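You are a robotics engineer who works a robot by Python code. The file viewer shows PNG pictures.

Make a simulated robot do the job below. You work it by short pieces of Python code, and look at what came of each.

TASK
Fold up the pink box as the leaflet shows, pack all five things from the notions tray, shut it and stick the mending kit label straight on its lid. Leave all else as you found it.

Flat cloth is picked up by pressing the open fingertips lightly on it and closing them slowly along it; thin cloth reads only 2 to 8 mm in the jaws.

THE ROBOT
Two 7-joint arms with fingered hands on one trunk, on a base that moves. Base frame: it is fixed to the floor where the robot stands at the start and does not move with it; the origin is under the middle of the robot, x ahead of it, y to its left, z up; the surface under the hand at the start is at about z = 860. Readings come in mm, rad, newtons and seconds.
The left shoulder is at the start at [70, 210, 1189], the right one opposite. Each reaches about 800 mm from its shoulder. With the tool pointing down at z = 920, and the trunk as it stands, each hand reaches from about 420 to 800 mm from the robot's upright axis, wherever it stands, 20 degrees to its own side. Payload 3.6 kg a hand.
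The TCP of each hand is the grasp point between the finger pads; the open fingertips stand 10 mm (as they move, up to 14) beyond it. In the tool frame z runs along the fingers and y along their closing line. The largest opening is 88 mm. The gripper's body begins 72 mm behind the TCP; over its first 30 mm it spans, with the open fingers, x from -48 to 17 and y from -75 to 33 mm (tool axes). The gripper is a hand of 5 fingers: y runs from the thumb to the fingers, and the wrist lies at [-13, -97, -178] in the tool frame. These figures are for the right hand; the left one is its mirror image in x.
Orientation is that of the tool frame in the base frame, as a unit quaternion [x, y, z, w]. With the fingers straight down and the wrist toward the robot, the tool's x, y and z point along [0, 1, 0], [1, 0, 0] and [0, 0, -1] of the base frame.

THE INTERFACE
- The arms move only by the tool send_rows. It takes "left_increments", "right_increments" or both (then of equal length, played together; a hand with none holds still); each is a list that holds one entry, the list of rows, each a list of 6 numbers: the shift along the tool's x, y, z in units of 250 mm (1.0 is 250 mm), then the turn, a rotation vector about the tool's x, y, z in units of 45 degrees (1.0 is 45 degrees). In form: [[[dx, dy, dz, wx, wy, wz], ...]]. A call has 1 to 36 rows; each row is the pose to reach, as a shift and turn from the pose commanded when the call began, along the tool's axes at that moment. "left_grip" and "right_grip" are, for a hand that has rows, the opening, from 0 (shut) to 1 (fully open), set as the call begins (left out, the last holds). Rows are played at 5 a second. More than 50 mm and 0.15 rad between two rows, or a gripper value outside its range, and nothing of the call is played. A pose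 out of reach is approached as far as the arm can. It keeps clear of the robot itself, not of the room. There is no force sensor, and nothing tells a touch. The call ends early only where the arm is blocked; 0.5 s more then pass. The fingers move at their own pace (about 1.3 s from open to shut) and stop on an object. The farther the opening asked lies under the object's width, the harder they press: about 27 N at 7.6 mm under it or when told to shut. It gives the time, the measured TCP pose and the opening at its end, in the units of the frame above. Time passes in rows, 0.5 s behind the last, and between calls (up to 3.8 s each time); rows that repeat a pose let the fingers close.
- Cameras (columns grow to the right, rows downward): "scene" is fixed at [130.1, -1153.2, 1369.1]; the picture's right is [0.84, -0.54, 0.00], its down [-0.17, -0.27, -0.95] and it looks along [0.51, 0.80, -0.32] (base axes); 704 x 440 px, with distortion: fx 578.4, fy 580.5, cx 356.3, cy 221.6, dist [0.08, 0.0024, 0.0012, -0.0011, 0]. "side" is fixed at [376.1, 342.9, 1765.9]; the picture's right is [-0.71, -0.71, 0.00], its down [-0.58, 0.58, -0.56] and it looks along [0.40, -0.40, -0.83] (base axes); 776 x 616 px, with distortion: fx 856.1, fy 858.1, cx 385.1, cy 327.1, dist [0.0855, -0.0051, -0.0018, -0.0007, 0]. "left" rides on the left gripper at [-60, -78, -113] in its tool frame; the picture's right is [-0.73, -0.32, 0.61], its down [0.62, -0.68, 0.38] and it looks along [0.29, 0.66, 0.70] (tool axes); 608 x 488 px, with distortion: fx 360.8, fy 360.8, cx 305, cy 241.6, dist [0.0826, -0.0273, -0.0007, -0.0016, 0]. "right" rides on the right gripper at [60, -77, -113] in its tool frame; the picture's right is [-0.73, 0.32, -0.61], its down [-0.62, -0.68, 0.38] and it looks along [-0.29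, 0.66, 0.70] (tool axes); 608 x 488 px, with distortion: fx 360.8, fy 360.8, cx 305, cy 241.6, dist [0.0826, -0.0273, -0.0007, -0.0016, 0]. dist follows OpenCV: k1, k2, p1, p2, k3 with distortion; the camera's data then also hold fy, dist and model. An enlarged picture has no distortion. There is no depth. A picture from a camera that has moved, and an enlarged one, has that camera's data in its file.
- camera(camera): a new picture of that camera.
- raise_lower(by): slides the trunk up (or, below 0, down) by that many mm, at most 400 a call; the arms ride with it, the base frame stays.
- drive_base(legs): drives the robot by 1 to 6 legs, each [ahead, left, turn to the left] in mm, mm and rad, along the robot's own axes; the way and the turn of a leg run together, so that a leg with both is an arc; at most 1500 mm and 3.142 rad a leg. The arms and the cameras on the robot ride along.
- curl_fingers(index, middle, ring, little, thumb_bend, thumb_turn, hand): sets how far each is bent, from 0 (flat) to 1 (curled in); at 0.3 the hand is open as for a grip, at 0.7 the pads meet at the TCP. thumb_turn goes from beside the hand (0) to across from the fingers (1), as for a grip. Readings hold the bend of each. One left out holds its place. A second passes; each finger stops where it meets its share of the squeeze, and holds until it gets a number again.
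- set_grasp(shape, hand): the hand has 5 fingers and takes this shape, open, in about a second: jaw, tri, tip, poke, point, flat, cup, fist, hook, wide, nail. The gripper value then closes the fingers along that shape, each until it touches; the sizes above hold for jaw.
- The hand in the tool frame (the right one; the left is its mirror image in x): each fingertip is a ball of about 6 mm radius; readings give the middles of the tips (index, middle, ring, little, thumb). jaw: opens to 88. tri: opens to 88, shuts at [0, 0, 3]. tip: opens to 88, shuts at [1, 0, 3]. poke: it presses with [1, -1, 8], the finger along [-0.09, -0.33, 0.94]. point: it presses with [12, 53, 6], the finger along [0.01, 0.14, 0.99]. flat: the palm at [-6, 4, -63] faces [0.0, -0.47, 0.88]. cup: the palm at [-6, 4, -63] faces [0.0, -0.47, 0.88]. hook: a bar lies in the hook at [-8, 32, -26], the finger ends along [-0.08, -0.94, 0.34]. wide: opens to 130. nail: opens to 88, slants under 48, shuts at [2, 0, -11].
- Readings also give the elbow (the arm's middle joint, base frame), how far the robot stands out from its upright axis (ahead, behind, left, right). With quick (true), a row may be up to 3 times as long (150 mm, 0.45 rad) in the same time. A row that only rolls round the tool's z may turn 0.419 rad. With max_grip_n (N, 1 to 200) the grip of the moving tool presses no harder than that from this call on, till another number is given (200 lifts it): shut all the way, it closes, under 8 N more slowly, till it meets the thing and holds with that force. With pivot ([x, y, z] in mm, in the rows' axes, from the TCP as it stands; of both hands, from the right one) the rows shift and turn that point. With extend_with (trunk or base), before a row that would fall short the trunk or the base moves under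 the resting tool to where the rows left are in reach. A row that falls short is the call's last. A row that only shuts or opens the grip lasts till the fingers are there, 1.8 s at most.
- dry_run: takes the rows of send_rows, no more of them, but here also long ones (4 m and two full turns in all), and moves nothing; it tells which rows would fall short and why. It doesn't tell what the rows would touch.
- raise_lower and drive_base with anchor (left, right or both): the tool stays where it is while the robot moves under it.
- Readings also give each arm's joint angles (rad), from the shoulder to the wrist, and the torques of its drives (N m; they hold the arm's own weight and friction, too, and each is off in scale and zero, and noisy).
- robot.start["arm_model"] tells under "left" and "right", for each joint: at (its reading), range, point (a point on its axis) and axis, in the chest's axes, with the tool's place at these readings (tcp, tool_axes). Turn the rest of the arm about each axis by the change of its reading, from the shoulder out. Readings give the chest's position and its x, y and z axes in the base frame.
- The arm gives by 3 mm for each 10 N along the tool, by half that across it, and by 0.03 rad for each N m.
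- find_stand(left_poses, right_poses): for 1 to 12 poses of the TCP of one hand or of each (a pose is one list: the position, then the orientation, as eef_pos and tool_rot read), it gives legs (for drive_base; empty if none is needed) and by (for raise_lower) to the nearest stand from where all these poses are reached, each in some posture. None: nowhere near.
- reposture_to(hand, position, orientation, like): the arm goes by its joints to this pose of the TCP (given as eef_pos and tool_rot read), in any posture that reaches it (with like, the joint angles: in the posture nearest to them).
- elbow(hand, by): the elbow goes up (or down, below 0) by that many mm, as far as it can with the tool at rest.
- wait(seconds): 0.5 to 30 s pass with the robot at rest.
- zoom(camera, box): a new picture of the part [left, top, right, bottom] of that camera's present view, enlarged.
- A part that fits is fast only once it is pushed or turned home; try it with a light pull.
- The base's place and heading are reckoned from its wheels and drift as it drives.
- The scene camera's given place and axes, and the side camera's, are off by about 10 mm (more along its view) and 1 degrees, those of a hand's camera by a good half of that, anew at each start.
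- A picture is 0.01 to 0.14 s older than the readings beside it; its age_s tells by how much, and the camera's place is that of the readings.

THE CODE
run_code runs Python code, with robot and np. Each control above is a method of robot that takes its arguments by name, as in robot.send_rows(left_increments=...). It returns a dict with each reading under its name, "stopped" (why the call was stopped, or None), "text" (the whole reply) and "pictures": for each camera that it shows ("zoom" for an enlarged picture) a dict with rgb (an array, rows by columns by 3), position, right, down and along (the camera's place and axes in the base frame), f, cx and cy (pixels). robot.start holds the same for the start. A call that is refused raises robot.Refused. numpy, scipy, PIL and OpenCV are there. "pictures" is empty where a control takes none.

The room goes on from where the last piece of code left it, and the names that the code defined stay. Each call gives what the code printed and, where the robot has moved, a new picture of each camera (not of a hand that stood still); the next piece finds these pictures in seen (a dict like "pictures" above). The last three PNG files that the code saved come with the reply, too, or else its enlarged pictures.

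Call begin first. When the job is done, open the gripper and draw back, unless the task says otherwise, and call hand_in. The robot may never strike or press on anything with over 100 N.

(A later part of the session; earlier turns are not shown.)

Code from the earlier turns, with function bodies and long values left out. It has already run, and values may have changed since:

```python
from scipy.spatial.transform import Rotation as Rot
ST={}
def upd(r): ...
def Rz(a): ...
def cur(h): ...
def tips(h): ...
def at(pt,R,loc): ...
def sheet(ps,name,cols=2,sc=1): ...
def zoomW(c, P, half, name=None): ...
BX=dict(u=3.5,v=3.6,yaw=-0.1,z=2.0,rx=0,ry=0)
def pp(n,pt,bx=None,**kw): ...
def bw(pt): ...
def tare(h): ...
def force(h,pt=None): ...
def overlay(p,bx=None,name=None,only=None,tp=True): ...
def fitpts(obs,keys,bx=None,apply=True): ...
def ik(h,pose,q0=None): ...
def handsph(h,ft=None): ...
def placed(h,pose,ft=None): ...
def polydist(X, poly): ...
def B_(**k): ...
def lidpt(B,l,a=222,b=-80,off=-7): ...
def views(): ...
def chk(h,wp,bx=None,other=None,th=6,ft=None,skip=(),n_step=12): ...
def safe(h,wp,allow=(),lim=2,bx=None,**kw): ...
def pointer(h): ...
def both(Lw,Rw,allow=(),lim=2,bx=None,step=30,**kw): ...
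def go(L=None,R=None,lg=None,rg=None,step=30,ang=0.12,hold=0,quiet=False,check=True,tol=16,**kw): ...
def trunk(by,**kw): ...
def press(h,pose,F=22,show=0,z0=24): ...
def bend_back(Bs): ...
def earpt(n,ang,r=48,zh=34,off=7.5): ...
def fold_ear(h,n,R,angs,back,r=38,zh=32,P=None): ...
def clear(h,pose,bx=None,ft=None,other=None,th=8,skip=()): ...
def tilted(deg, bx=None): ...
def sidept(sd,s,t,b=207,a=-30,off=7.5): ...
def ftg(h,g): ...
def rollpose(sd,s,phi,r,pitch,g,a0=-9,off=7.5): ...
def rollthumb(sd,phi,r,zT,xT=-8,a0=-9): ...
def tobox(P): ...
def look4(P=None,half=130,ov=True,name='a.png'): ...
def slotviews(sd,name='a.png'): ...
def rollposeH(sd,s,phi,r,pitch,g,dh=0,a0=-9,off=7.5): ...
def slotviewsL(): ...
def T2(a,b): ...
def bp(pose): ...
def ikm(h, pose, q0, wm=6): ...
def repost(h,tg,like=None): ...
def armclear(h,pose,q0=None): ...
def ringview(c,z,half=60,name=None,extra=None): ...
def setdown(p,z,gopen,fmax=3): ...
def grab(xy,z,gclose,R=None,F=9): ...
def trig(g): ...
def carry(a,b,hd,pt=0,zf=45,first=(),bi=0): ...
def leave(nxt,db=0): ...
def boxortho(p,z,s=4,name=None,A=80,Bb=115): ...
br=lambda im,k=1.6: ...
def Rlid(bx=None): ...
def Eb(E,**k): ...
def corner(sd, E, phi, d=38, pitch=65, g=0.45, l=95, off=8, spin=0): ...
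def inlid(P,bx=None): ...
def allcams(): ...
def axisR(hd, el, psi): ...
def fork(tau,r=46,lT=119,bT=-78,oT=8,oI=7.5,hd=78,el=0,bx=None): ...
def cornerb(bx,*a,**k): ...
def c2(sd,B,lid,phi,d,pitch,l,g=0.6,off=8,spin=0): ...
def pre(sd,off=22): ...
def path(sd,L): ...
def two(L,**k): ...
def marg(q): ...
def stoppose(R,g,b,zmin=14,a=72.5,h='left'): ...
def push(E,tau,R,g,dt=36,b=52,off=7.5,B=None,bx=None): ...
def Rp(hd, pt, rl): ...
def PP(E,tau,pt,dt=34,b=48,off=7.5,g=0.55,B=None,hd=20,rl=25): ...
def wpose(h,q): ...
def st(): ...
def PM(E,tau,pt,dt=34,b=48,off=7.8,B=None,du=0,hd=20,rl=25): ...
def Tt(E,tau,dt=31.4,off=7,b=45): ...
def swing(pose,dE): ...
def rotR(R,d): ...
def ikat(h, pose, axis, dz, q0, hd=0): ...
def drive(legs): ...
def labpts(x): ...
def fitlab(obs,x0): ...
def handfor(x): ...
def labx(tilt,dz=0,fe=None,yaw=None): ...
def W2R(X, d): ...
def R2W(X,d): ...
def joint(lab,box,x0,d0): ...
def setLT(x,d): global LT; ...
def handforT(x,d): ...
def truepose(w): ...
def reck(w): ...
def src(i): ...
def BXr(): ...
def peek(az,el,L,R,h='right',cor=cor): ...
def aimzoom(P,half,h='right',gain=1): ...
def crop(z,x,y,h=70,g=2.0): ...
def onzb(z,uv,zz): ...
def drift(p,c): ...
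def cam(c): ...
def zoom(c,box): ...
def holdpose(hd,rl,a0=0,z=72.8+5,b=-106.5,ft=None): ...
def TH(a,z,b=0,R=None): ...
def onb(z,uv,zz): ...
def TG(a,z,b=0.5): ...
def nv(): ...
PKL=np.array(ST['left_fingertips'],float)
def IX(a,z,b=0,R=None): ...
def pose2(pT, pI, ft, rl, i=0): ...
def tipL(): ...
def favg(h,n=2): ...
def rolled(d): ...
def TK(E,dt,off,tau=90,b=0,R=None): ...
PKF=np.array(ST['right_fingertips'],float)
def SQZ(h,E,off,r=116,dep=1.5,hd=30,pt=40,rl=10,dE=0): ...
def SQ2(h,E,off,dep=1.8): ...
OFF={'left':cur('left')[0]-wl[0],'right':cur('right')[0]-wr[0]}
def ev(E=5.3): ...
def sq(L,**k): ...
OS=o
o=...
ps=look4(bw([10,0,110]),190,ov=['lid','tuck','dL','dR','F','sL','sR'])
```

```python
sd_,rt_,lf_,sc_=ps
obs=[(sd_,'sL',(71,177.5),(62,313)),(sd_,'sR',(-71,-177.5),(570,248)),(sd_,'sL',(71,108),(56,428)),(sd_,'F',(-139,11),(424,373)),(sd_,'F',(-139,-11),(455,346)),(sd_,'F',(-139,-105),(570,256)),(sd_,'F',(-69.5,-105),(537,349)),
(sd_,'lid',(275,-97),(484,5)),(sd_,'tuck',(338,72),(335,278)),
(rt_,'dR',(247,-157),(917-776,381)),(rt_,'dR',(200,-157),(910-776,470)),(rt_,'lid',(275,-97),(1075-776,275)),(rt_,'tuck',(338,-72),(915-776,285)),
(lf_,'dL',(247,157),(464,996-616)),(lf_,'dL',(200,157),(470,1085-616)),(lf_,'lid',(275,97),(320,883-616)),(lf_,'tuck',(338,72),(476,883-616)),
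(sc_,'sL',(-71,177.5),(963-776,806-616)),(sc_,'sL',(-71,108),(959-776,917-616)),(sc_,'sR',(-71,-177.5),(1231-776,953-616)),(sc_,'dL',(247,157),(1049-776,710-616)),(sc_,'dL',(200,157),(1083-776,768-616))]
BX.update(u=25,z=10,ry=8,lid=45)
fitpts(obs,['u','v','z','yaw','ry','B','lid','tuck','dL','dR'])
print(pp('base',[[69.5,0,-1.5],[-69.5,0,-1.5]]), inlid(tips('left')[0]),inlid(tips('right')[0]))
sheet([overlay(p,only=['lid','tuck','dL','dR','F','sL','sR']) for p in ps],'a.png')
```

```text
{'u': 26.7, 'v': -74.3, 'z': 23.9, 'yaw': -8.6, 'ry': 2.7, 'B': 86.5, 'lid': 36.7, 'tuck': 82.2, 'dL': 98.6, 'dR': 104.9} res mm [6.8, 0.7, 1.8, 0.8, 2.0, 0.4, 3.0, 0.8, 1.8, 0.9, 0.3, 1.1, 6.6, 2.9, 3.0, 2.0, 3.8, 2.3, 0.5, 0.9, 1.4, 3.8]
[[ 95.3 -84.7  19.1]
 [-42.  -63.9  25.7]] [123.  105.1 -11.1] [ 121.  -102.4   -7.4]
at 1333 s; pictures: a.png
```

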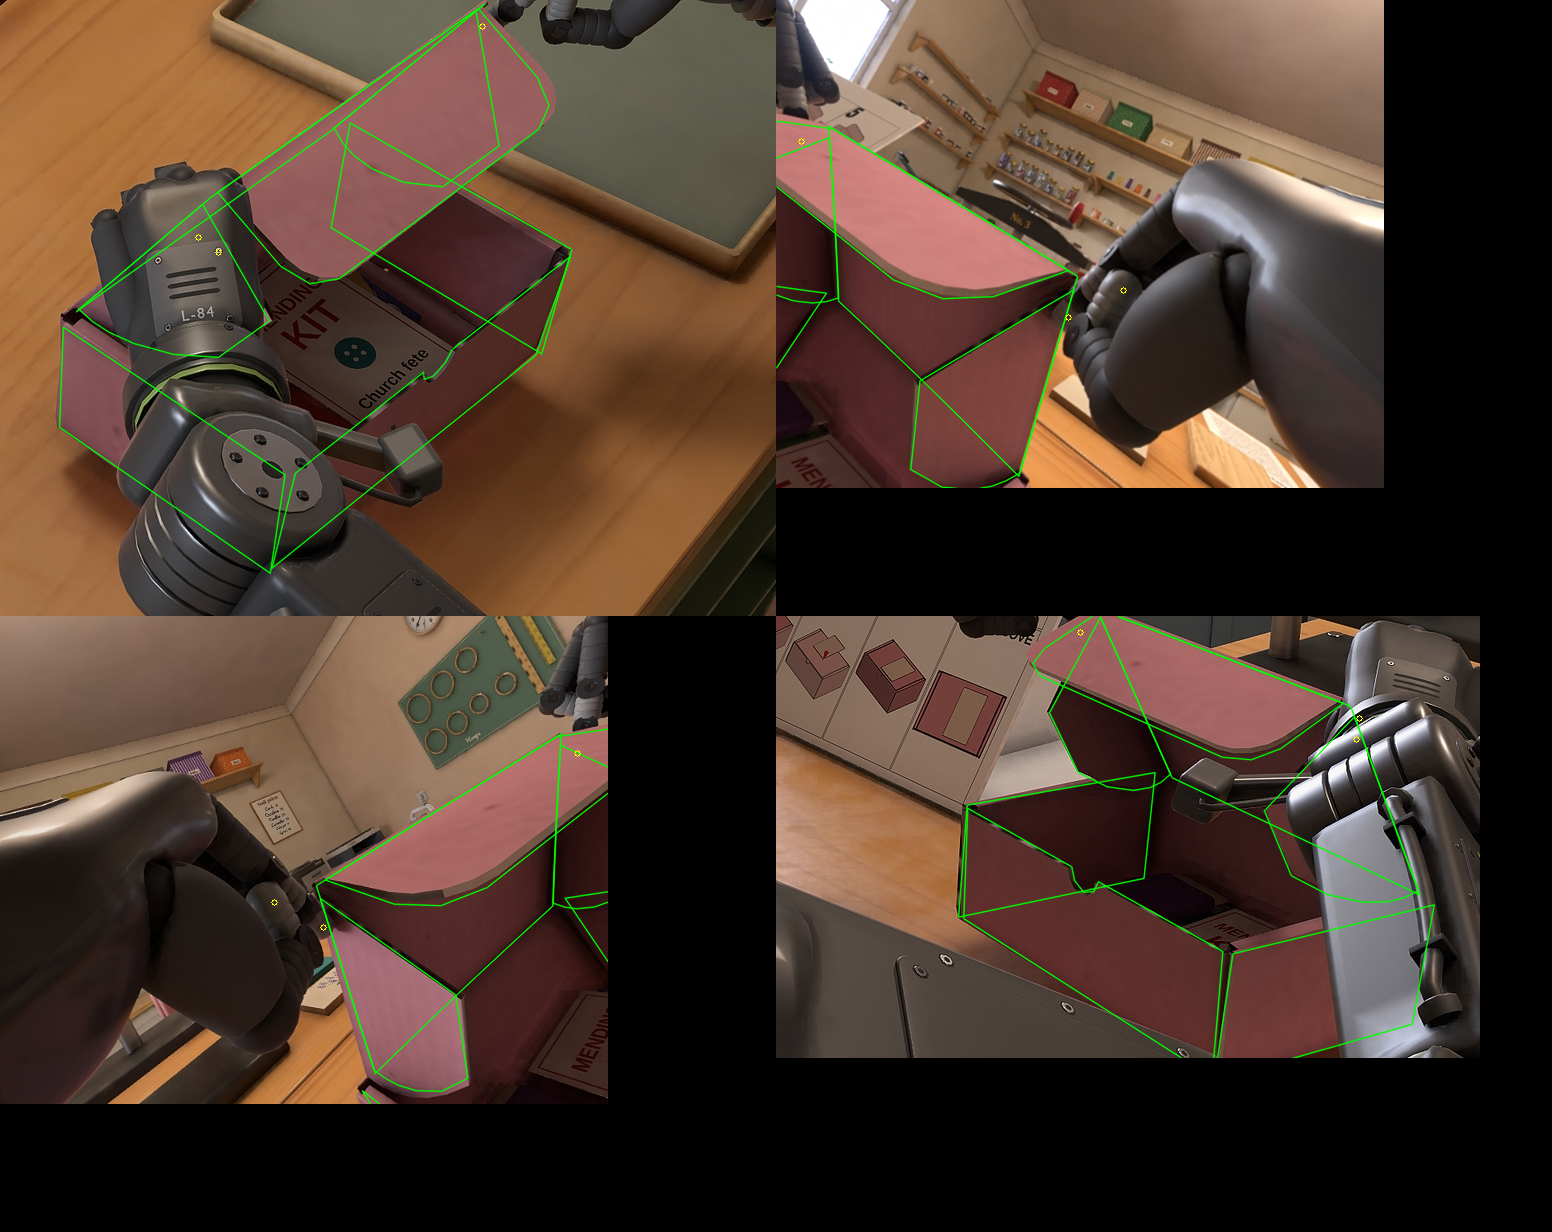

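```python
def both_move(d,rot=0,c=None,**k):
    c=np.array([BX['u'],BX['v'],0]) if c is None else c; Q=Rz(rot); W_={}
    for h in ('left','right'):
        P,R=cur(h); W_[h]=(c+Q@(P-c)+np.array(d,float),Q@R)
    go(L=[W_['left']],R=[W_['right']],quiet=True,**k)
    BX['u']+=d[0]; BX['v']+=d[1]; BX['yaw']+=rot
both_move([-5,0,-11],step=4)
both_move([-62,0,0],rot=5,step=7,ang=0.02,hold=1)
both_move([0,0,-11],step=3,hold=1)
BX.update(z=2,ry=0,lid=36)
ps=look4(bw([10,0,100]),190,ov=['lid','tuck','dL','dR','F','sL','sR'])
```

```text
at 1338 s; pictures: scene, right, left, side, a.png
```

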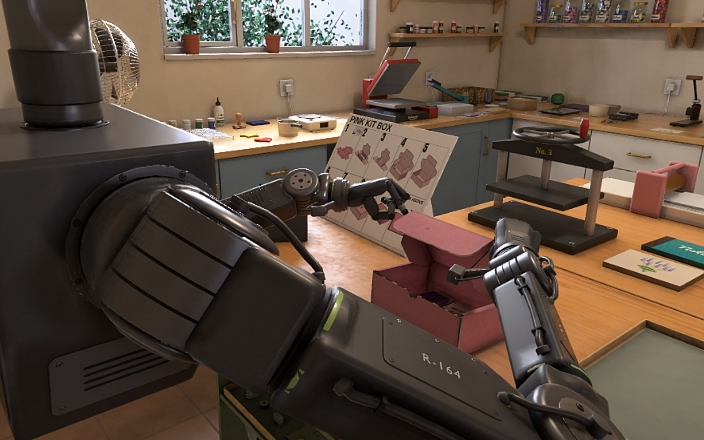

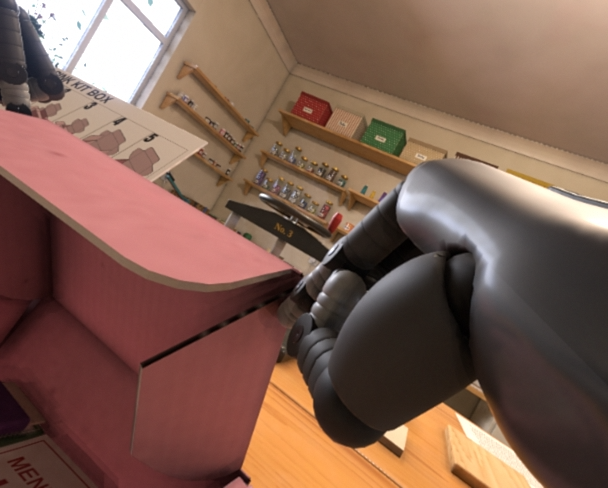

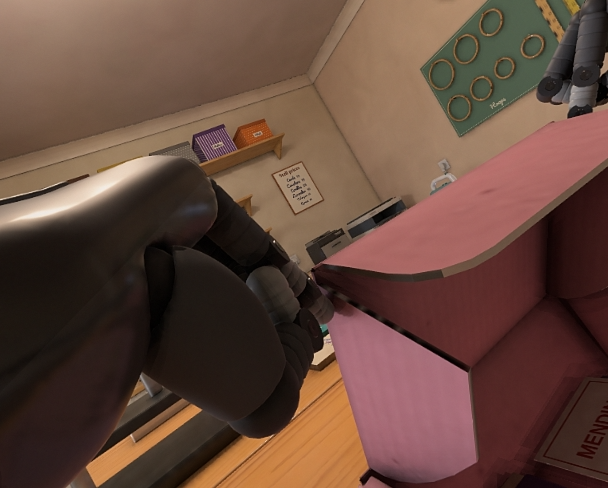

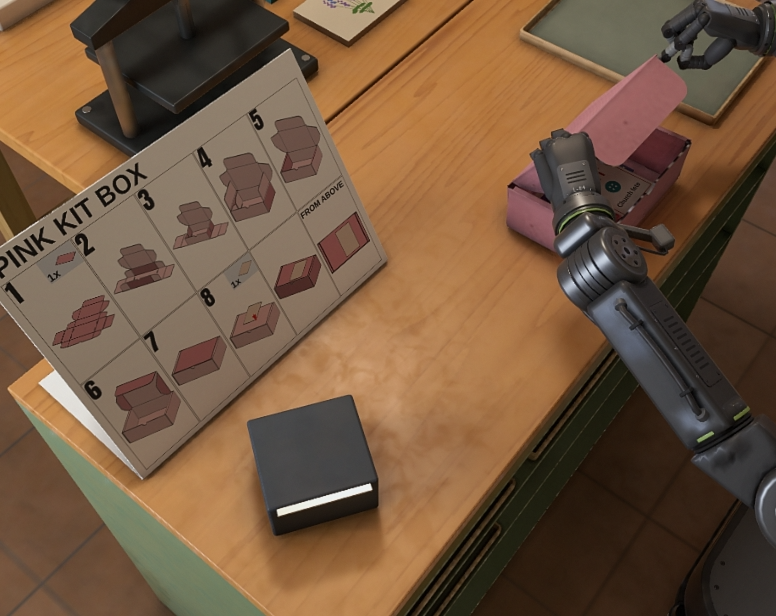

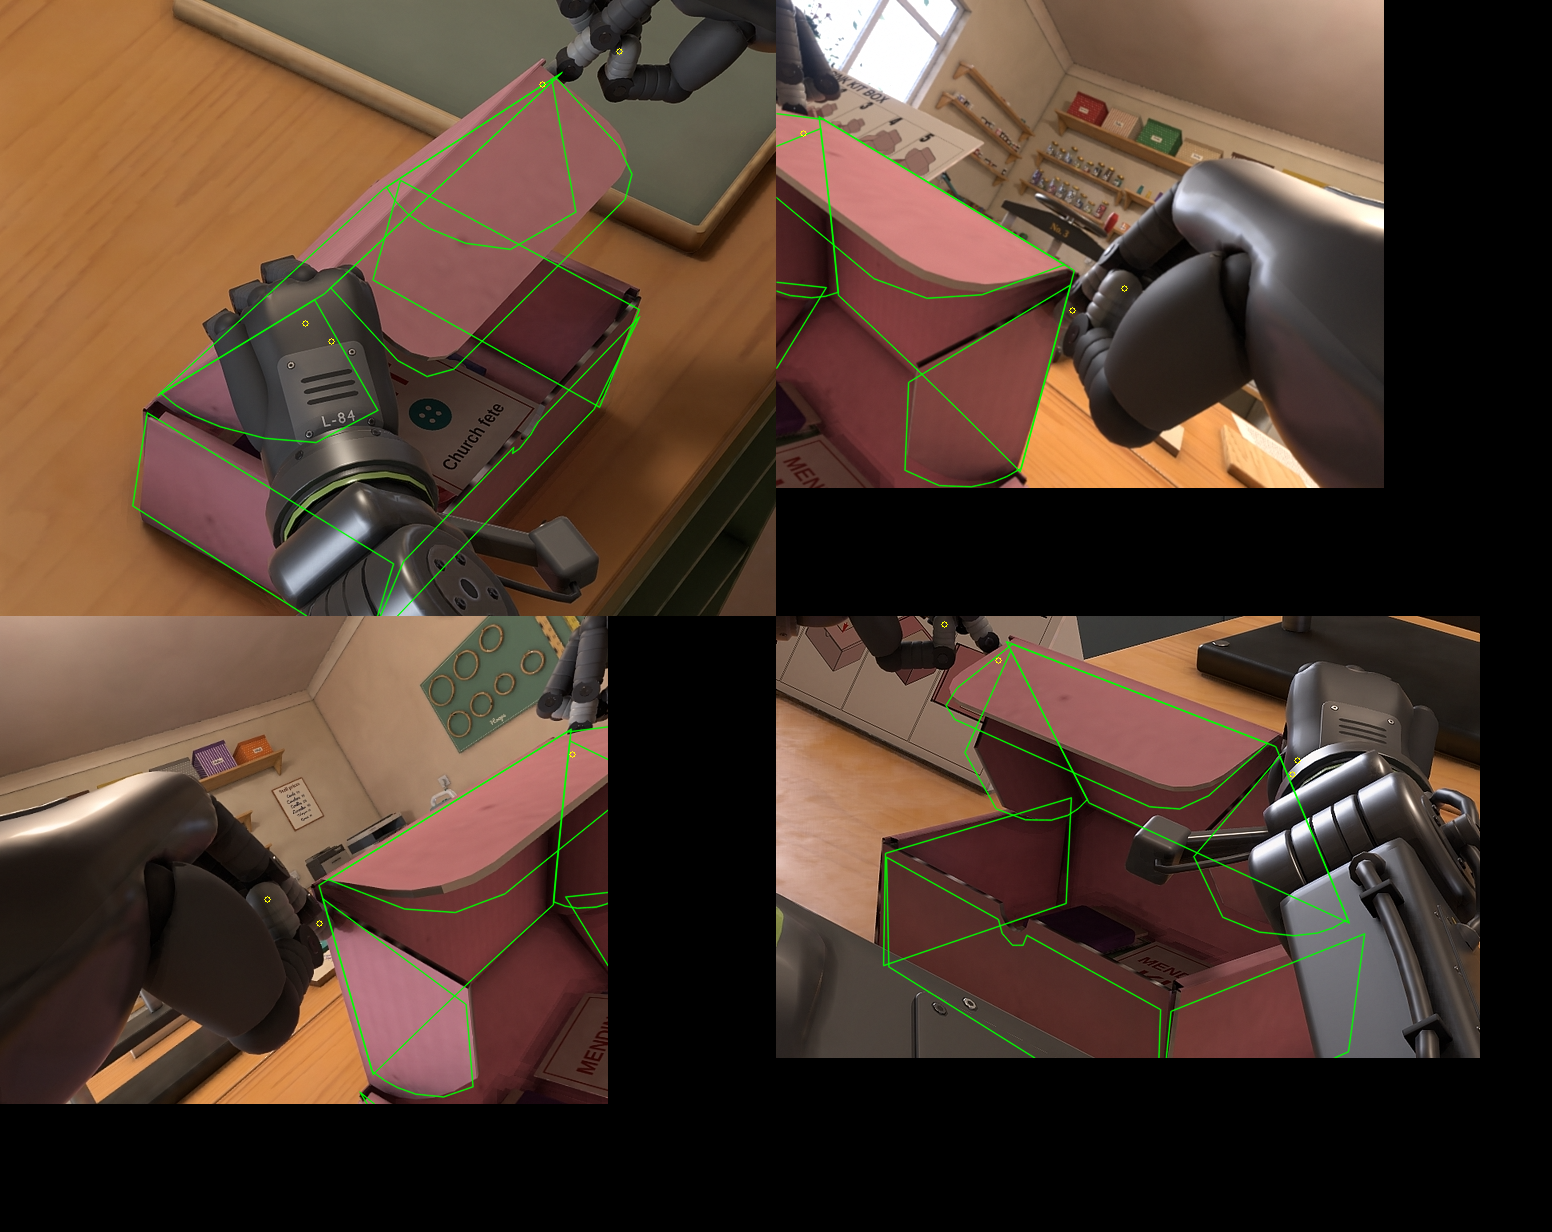

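```python
pa=zoomW('scene',bw([0,0,90]),170)
upd(robot.wait(seconds=20.0))
pb=zoomW('scene',bw([0,0,90]),170)
sheet([overlay(pa,only=['F','lid']),overlay(pb,only=['F','lid'])],'a.png')
print(force('left'),force('right'),tobox(tips('left')[0]),tobox(tips('right')[0]))
```

```text
[-1.8  2.1 -1.3] [-6.8 -3.9 -2.4] [  5.3 104.8 170.5] [  10.6 -102.   171. ]
at 1358 s; pictures: scene, side, a.png
```

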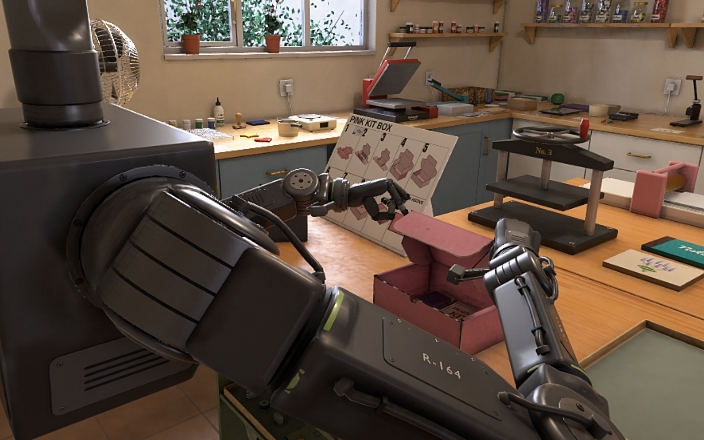

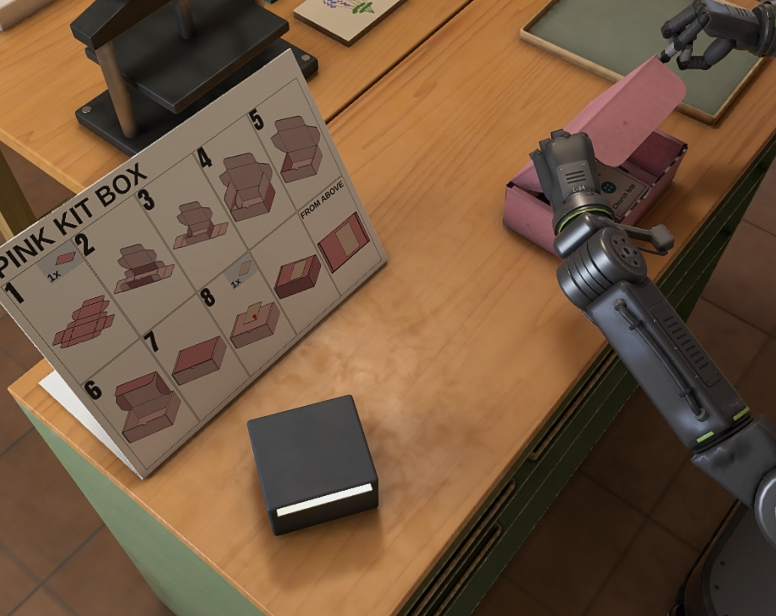

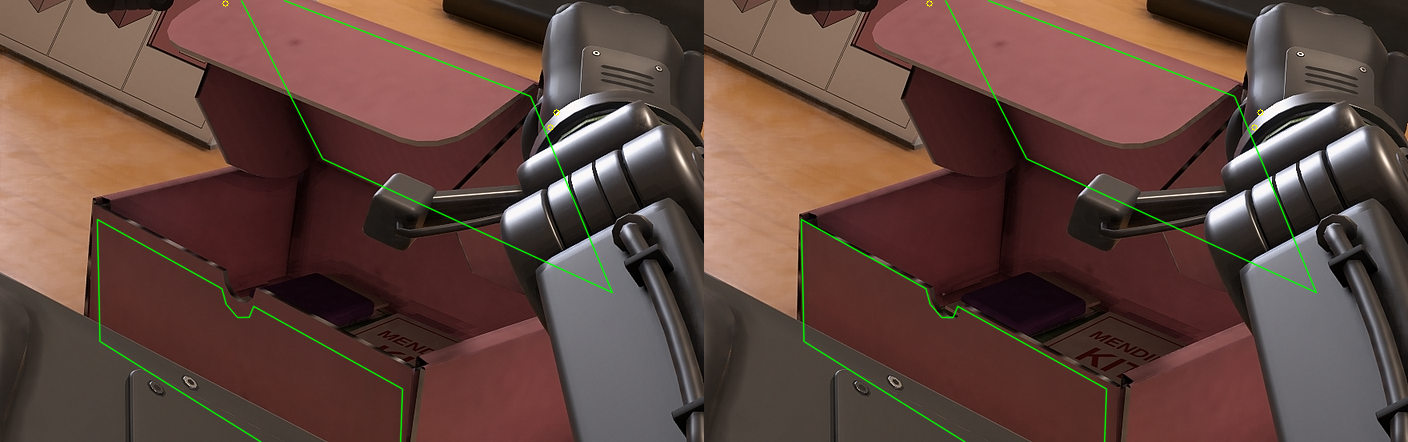

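```python
ps=look4(bw([10,0,100]),190,ov=False)
```

```text
at 1358 s; pictures: a.png
```

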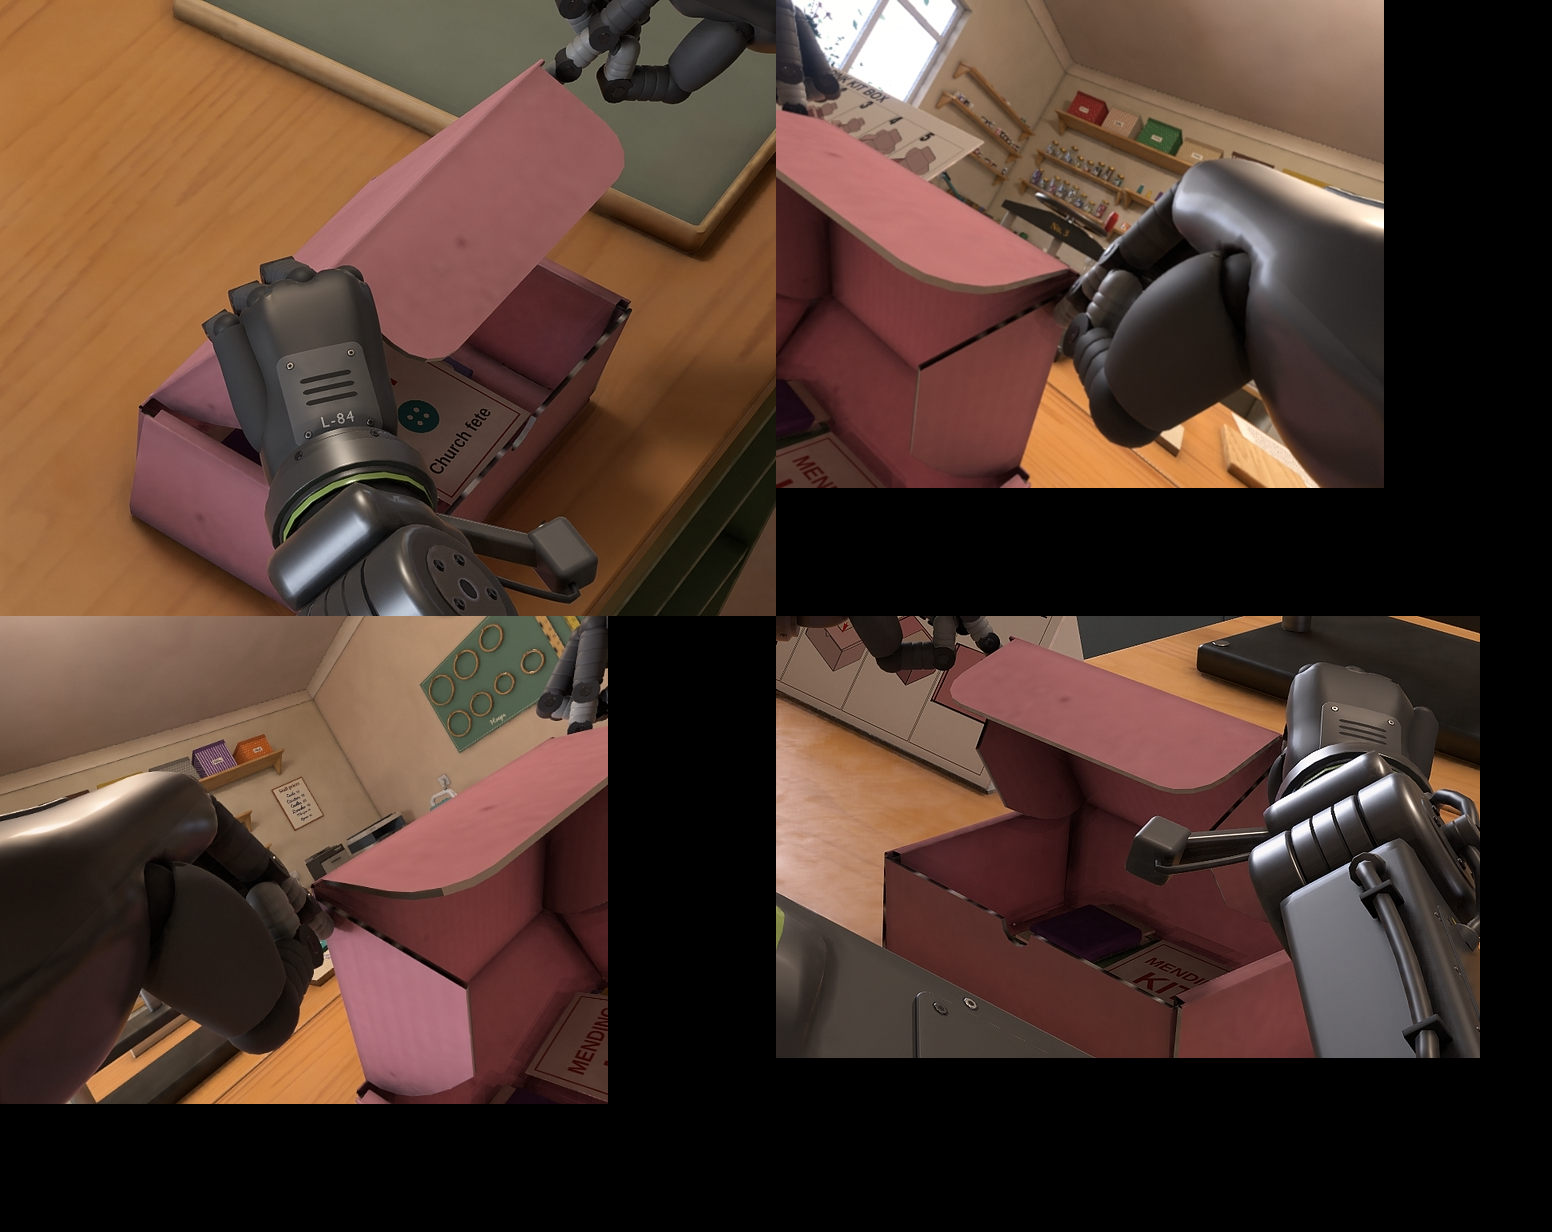

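```python
sd_,rt_,lf_,sc_=ps
obs=[(sd_,'sL',(71,177.5),(141,409)),(sd_,'sR',(-71,-177.5),(631,301)),(sd_,'sL',(71,108),(132,509)),(sd_,'F',(-139,11),(508,446)),(sd_,'F',(-139,-11),(531,418)),(sd_,'F',(-139,-105),(630,310)),(sd_,'F',(-69.5,-105),(590,402)),
(sd_,'lid',(275,-97),(542,61)),(sd_,'tuck',(338,72),(445,358)),
(rt_,'dR',(247,-157),(919-776,369)),(rt_,'dR',(200,-157),(912-776,455)),(rt_,'lid',(275,-97),(1071-776,271)),
(lf_,'dL',(247,157),(469,986-616)),(lf_,'dL',(200,157),(474,1076-616)),(lf_,'lid',(275,97),(318,883-616)),
(sc_,'sL',(-71,177.5),(886-776,852-616)),(sc_,'sR',(-71,-177.5),(1176-776,1007-616)),(sc_,'dL',(247,157),(979-776,748-616)),(sc_,'dL',(200,157),(1007-776,807-616)),(sc_,'lid',(275,97),(1010-776,638-616))]
fitpts(obs,['u','v','yaw','ry','B','F','lid','tuck','dL','dR'])
print(inlid(tips('left')[0]),inlid(tips('right')[0]),180-BX['B']-BX['lid'])
BX['ry']=-0.3
def arc2(dE,dz=0,**k):
    H=pp('lid',[139.5,0,0]); ax=Rz(BX['yaw'])@[0,1,0]; Q=Rot.from_rotvec(ax*np.radians(dE)).as_matrix(); W_={}
    for h,F in (('left',PKL[0]),('right',PKF[0])):
        P,R=cur(h); T=P+R@F; W_[h]=at(H+Q@(T-H)+[0,0,dz],R,F)
    go(L=[W_['left']],R=[W_['right']],quiet=True,**k); BX['lid']-=dE
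for k in range(3):
    arc2(5,dz=-0.7,step=2); upd(robot.wait(seconds=14.0))
print(180-BX['B']-BX['lid'])
ps=look4(bw([10,0,100]),190,ov=['lid','F','sL','sR','dL','dR'])
```

```text
{'u': -38.5, 'v': -73.3, 'yaw': -2.7, 'ry': 0.8, 'B': 86.0, 'F': 87.2, 'lid': 36.1, 'tuck': 81.8, 'dL': 104.7, 'dR': 107.4} res mm [3.1, 1.2, 1.2, 2.0, 1.2, 0.5, 1.2, 3.2, 1.6, 0.7, 0.3, 3.5, 2.0, 3.0, 2.7, 0.6, 0.8, 1.6, 0.5, 0.5]
[121.7 103.6  -8.2] [ 121.  -103.3   -6.1] 57.9
72.9
at 1405 s; pictures: scene, right, left, side, a.png
```

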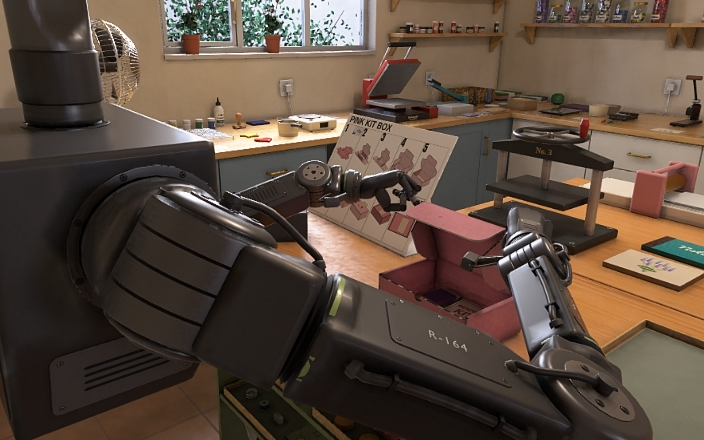

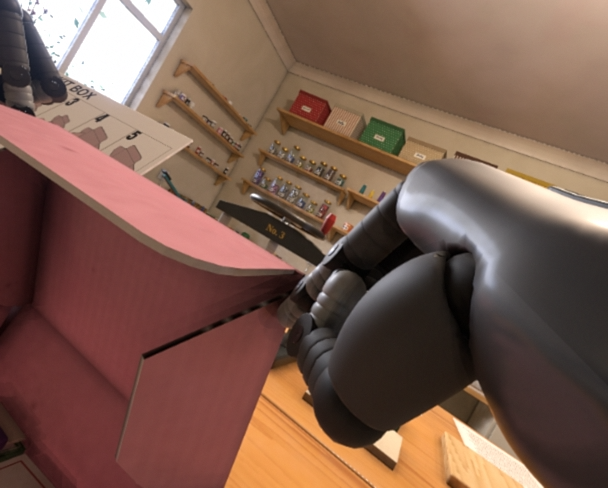

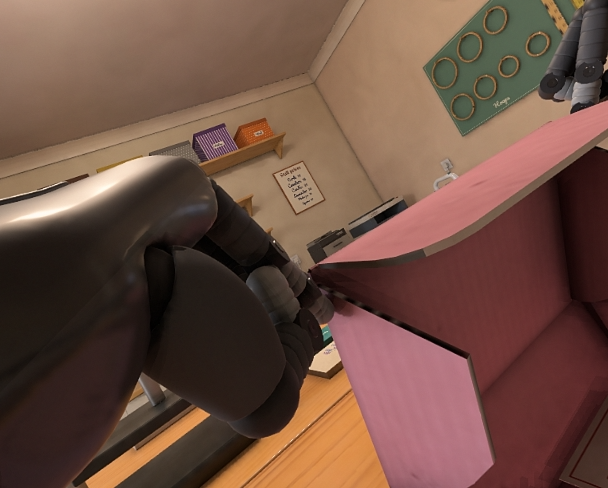

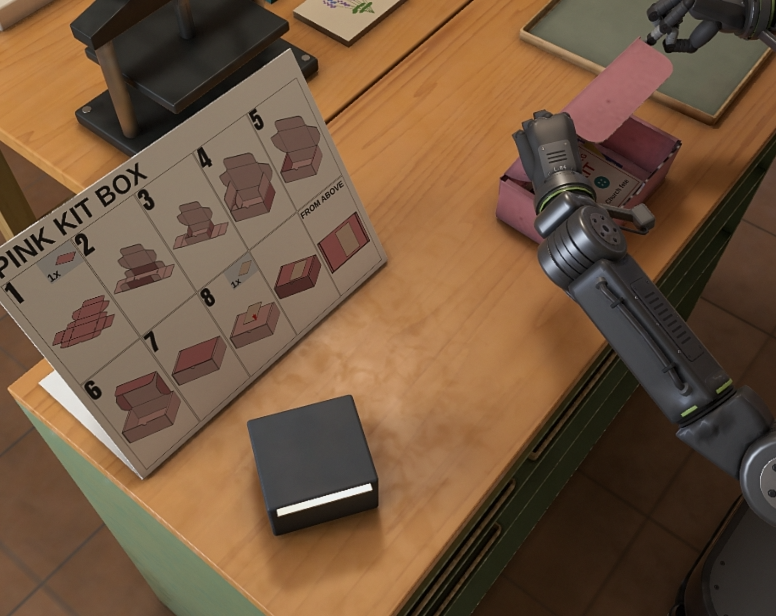

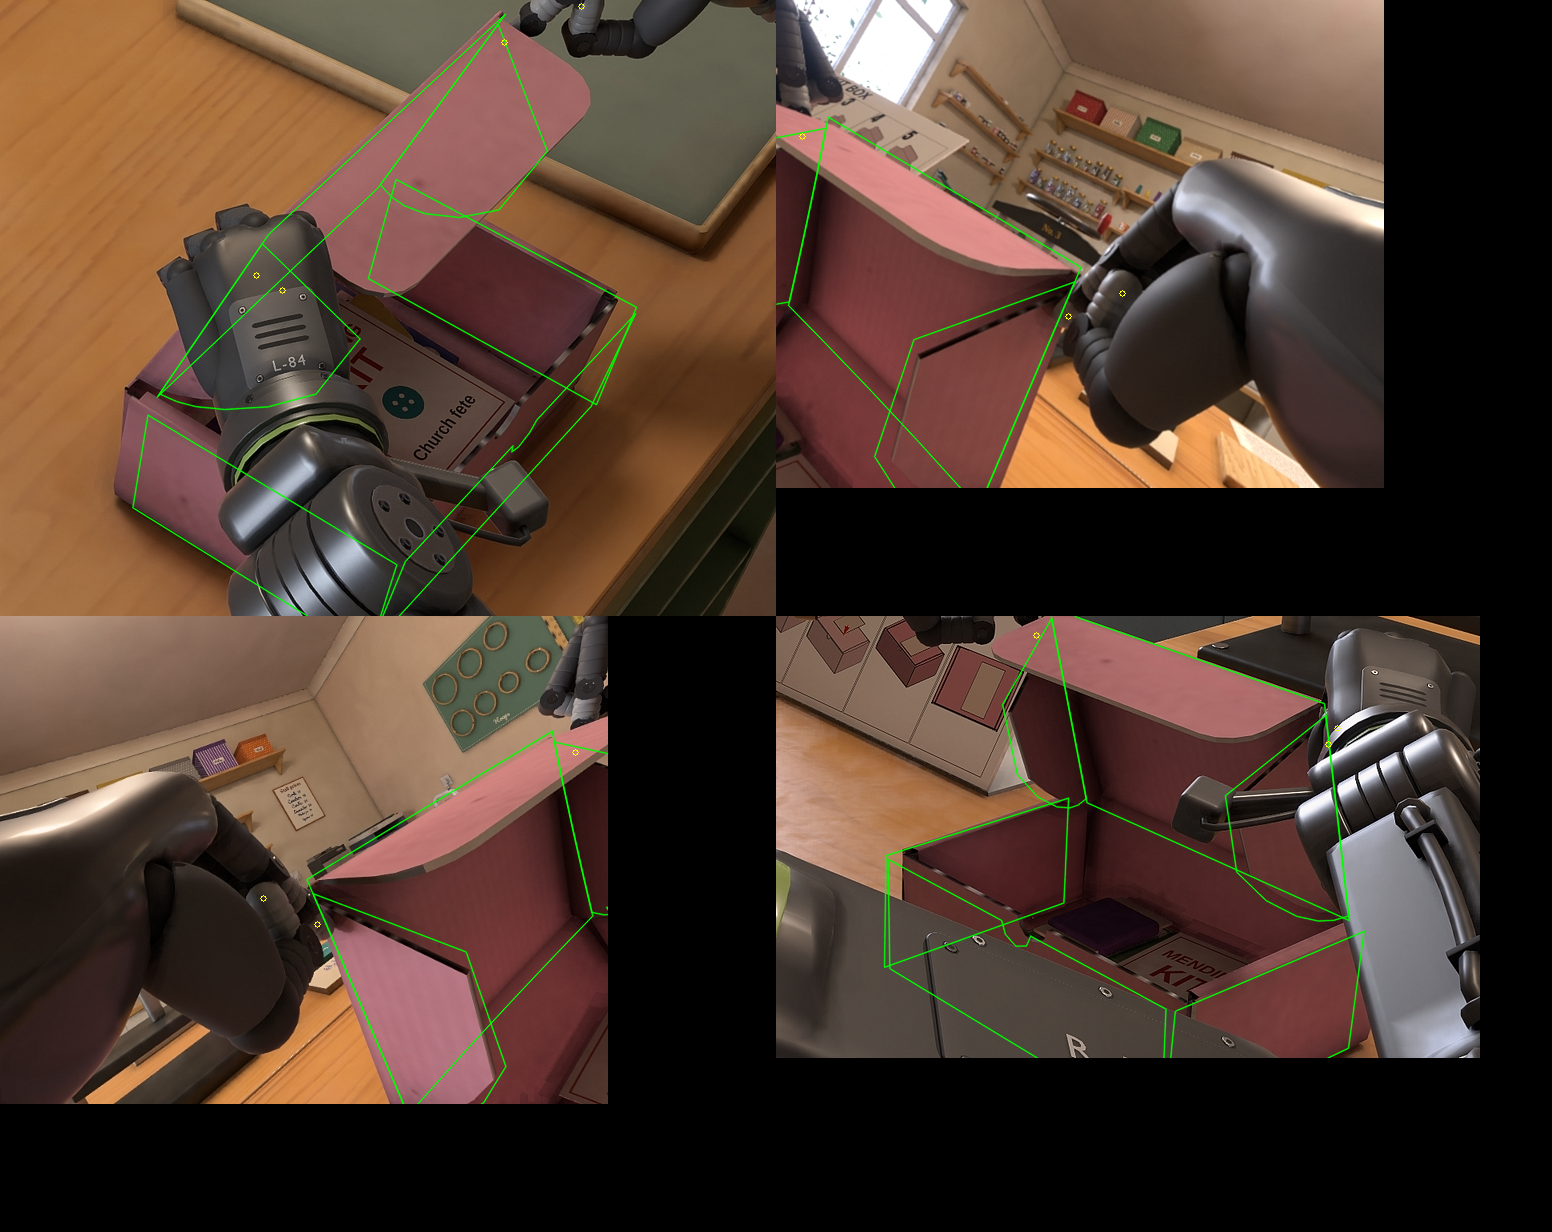

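```python
sd_,rt_,lf_,sc_=ps
obs=[(sd_,'sL',(71,177.5),(126,391)),(sd_,'sR',(-71,-177.5),(616,291)),(sd_,'sL',(71,108),(116,492)),(sd_,'F',(-139,11),(490,432)),(sd_,'F',(-139,-11),(517,404)),(sd_,'F',(-139,-105),(616,300)),(sd_,'F',(-69.5,-105),(578,389)),
(sd_,'lid',(275,-97),(501,13)),(sd_,'tuck',(338,72),(414,288)),
(rt_,'dR',(247,-157),(921-776,357)),(rt_,'dR',(200,-157),(894-776,459)),(rt_,'lid',(275,-97),(1077-776,270)),
(lf_,'dL',(247,157),(468,971-616)),(lf_,'dL',(200,157),(494,1075-616)),(lf_,'lid',(275,97),(311,881-616)),
(sc_,'sL',(-71,177.5),(904-776,850-616)),(sc_,'sR',(-71,-177.5),(1190-776,1001-616)),(sc_,'dL',(247,157),(1008-776,713-616))]
fitpts(obs,['u','v','z','yaw','ry','lid','dL','dR'])
print(inlid(tips('left')[0]),inlid(tips('right')[0]),180-BX['B']-BX['lid'],pp('base',[[69.5,0,-1.5],[-69.5,0,-1.5]]))
dz0=max(0,BX['z']-2); BX.update(ry=-0.3,z=2)
both_move([0,0,-2-dz0],step=1)
for k in range(3):
    arc2(5,dz=-0.5,step=2); upd(robot.wait(seconds=14.0))
print(180-BX['B']-BX['lid'])
ps=look4(bw([10,0,110]),200,ov=['lid','F','sL','sR','dL','dR'])
```

```text
{'u': -26.1, 'v': -75.2, 'z': 3.7, 'yaw': -2.5, 'ry': -0.6, 'lid': 25.7, 'dL': 102.6, 'dR': 107.6} res mm [4.2, 0.4, 0.5, 2.0, 0.2, 1.0, 3.5, 1.1, 2.9, 0.6, 1.0, 2.4, 1.5, 1.4, 0.4, 0.5, 2.7, 0.8]
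[121.5 105.2  -8.9] [ 120.3 -102.3   -9.4] 68.3 [[ 43.3 -78.2   2.9]
 [-95.5 -72.2   1.5]]
83.3
at 1454 s; pictures: scene, right, left, side, a.png
```

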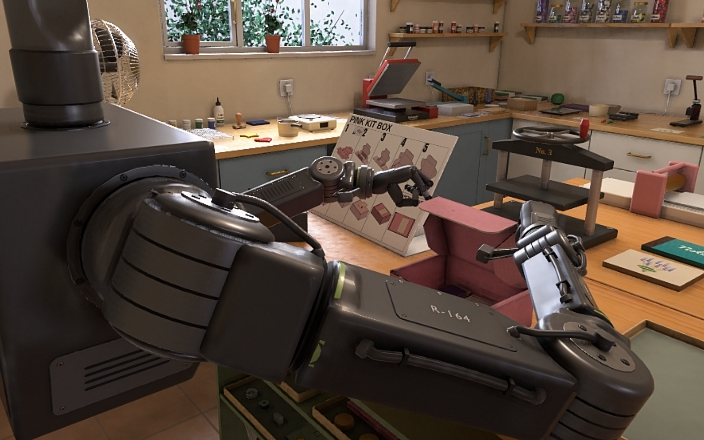

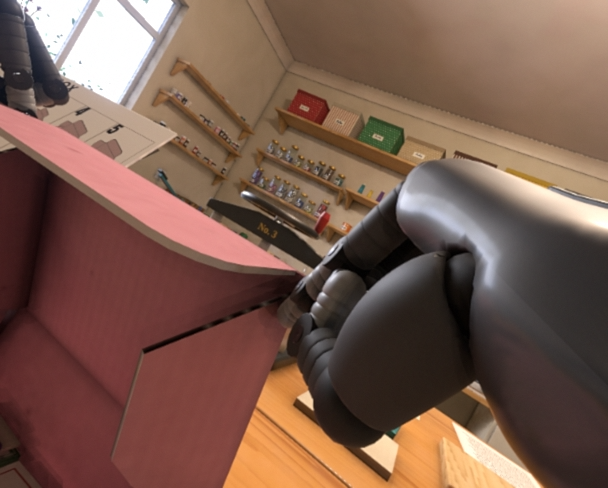

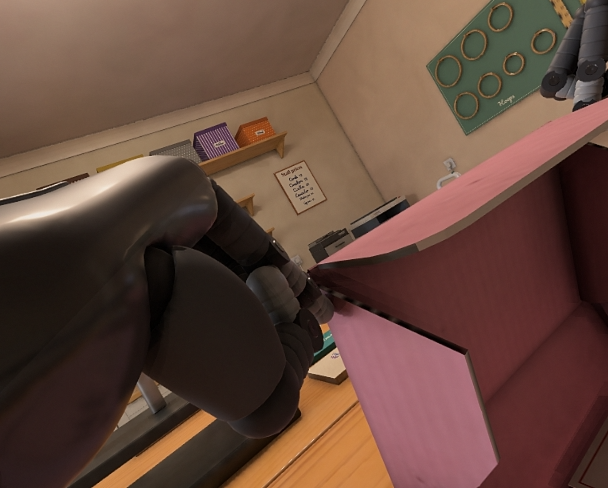

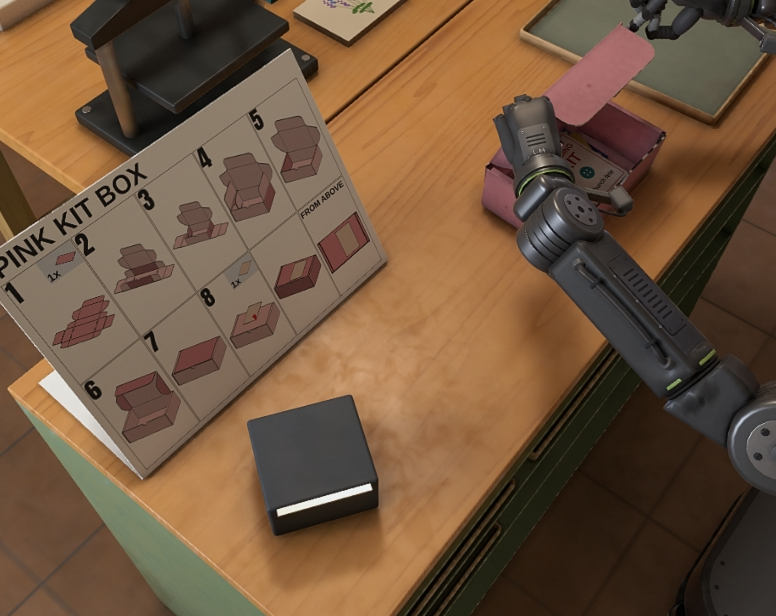

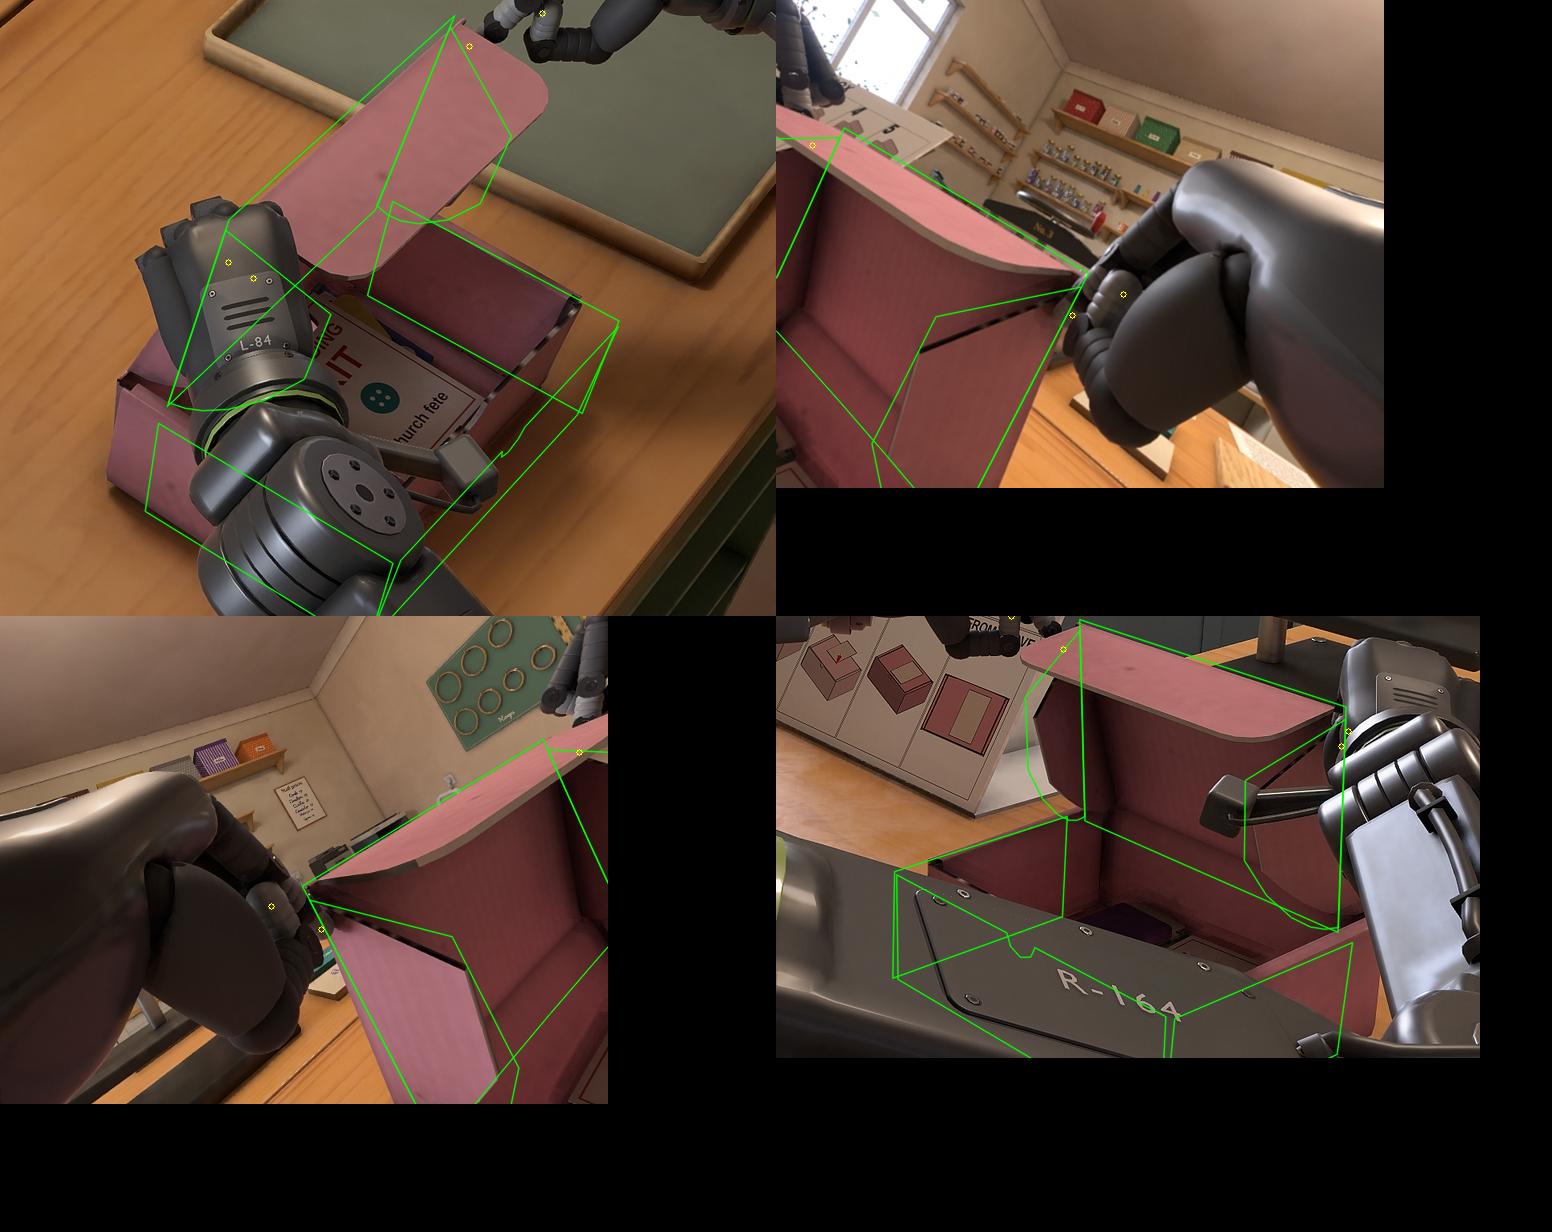

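```python
eb=Rz(BX['yaw'])@[0,1,0]; ea=Rz(BX['yaw'])@[1,0,0]
PL_,RL_=cur('left'); PR_,RR_=cur('right')
go(L=[(PL_+eb*8-ea*3,RL_),(PL_+eb*40-ea*20,RL_),(PL_+eb*70-ea*110+[0,0,-20],RL_)],R=[(PR_-eb*8-ea*3,RR_),(PR_-eb*40-ea*20,RR_),(PR_-eb*70-ea*110+[0,0,10],RR_)],step=10,hold=2)
BX.update(u=2,lid=35)
ps=look4(bw([0,0,90]),190,ov=False)
```

```text
left P [-79.5 104.2 168.1] err [-0.7  1.1 -0.3] rerr [0.1 0.2 0.1] w 0.0 q [0.33, 0.78, -0.16, 1.64, 1.95, -0.65, -0.89] elb [-494.7  287.4  142.8]
right P [ -96.  -246.3  200.3] err [ 0.9 -0.3  3.6] rerr [-0.2  0.  -0.1] w 0.2 q [0.79, 0.94, -0.95, 1.93, 0.47, -0.18, 0.84] elb [-458.7 -581.3  215.1]
at 1457 s; pictures: scene, right, left, side, a.png
```

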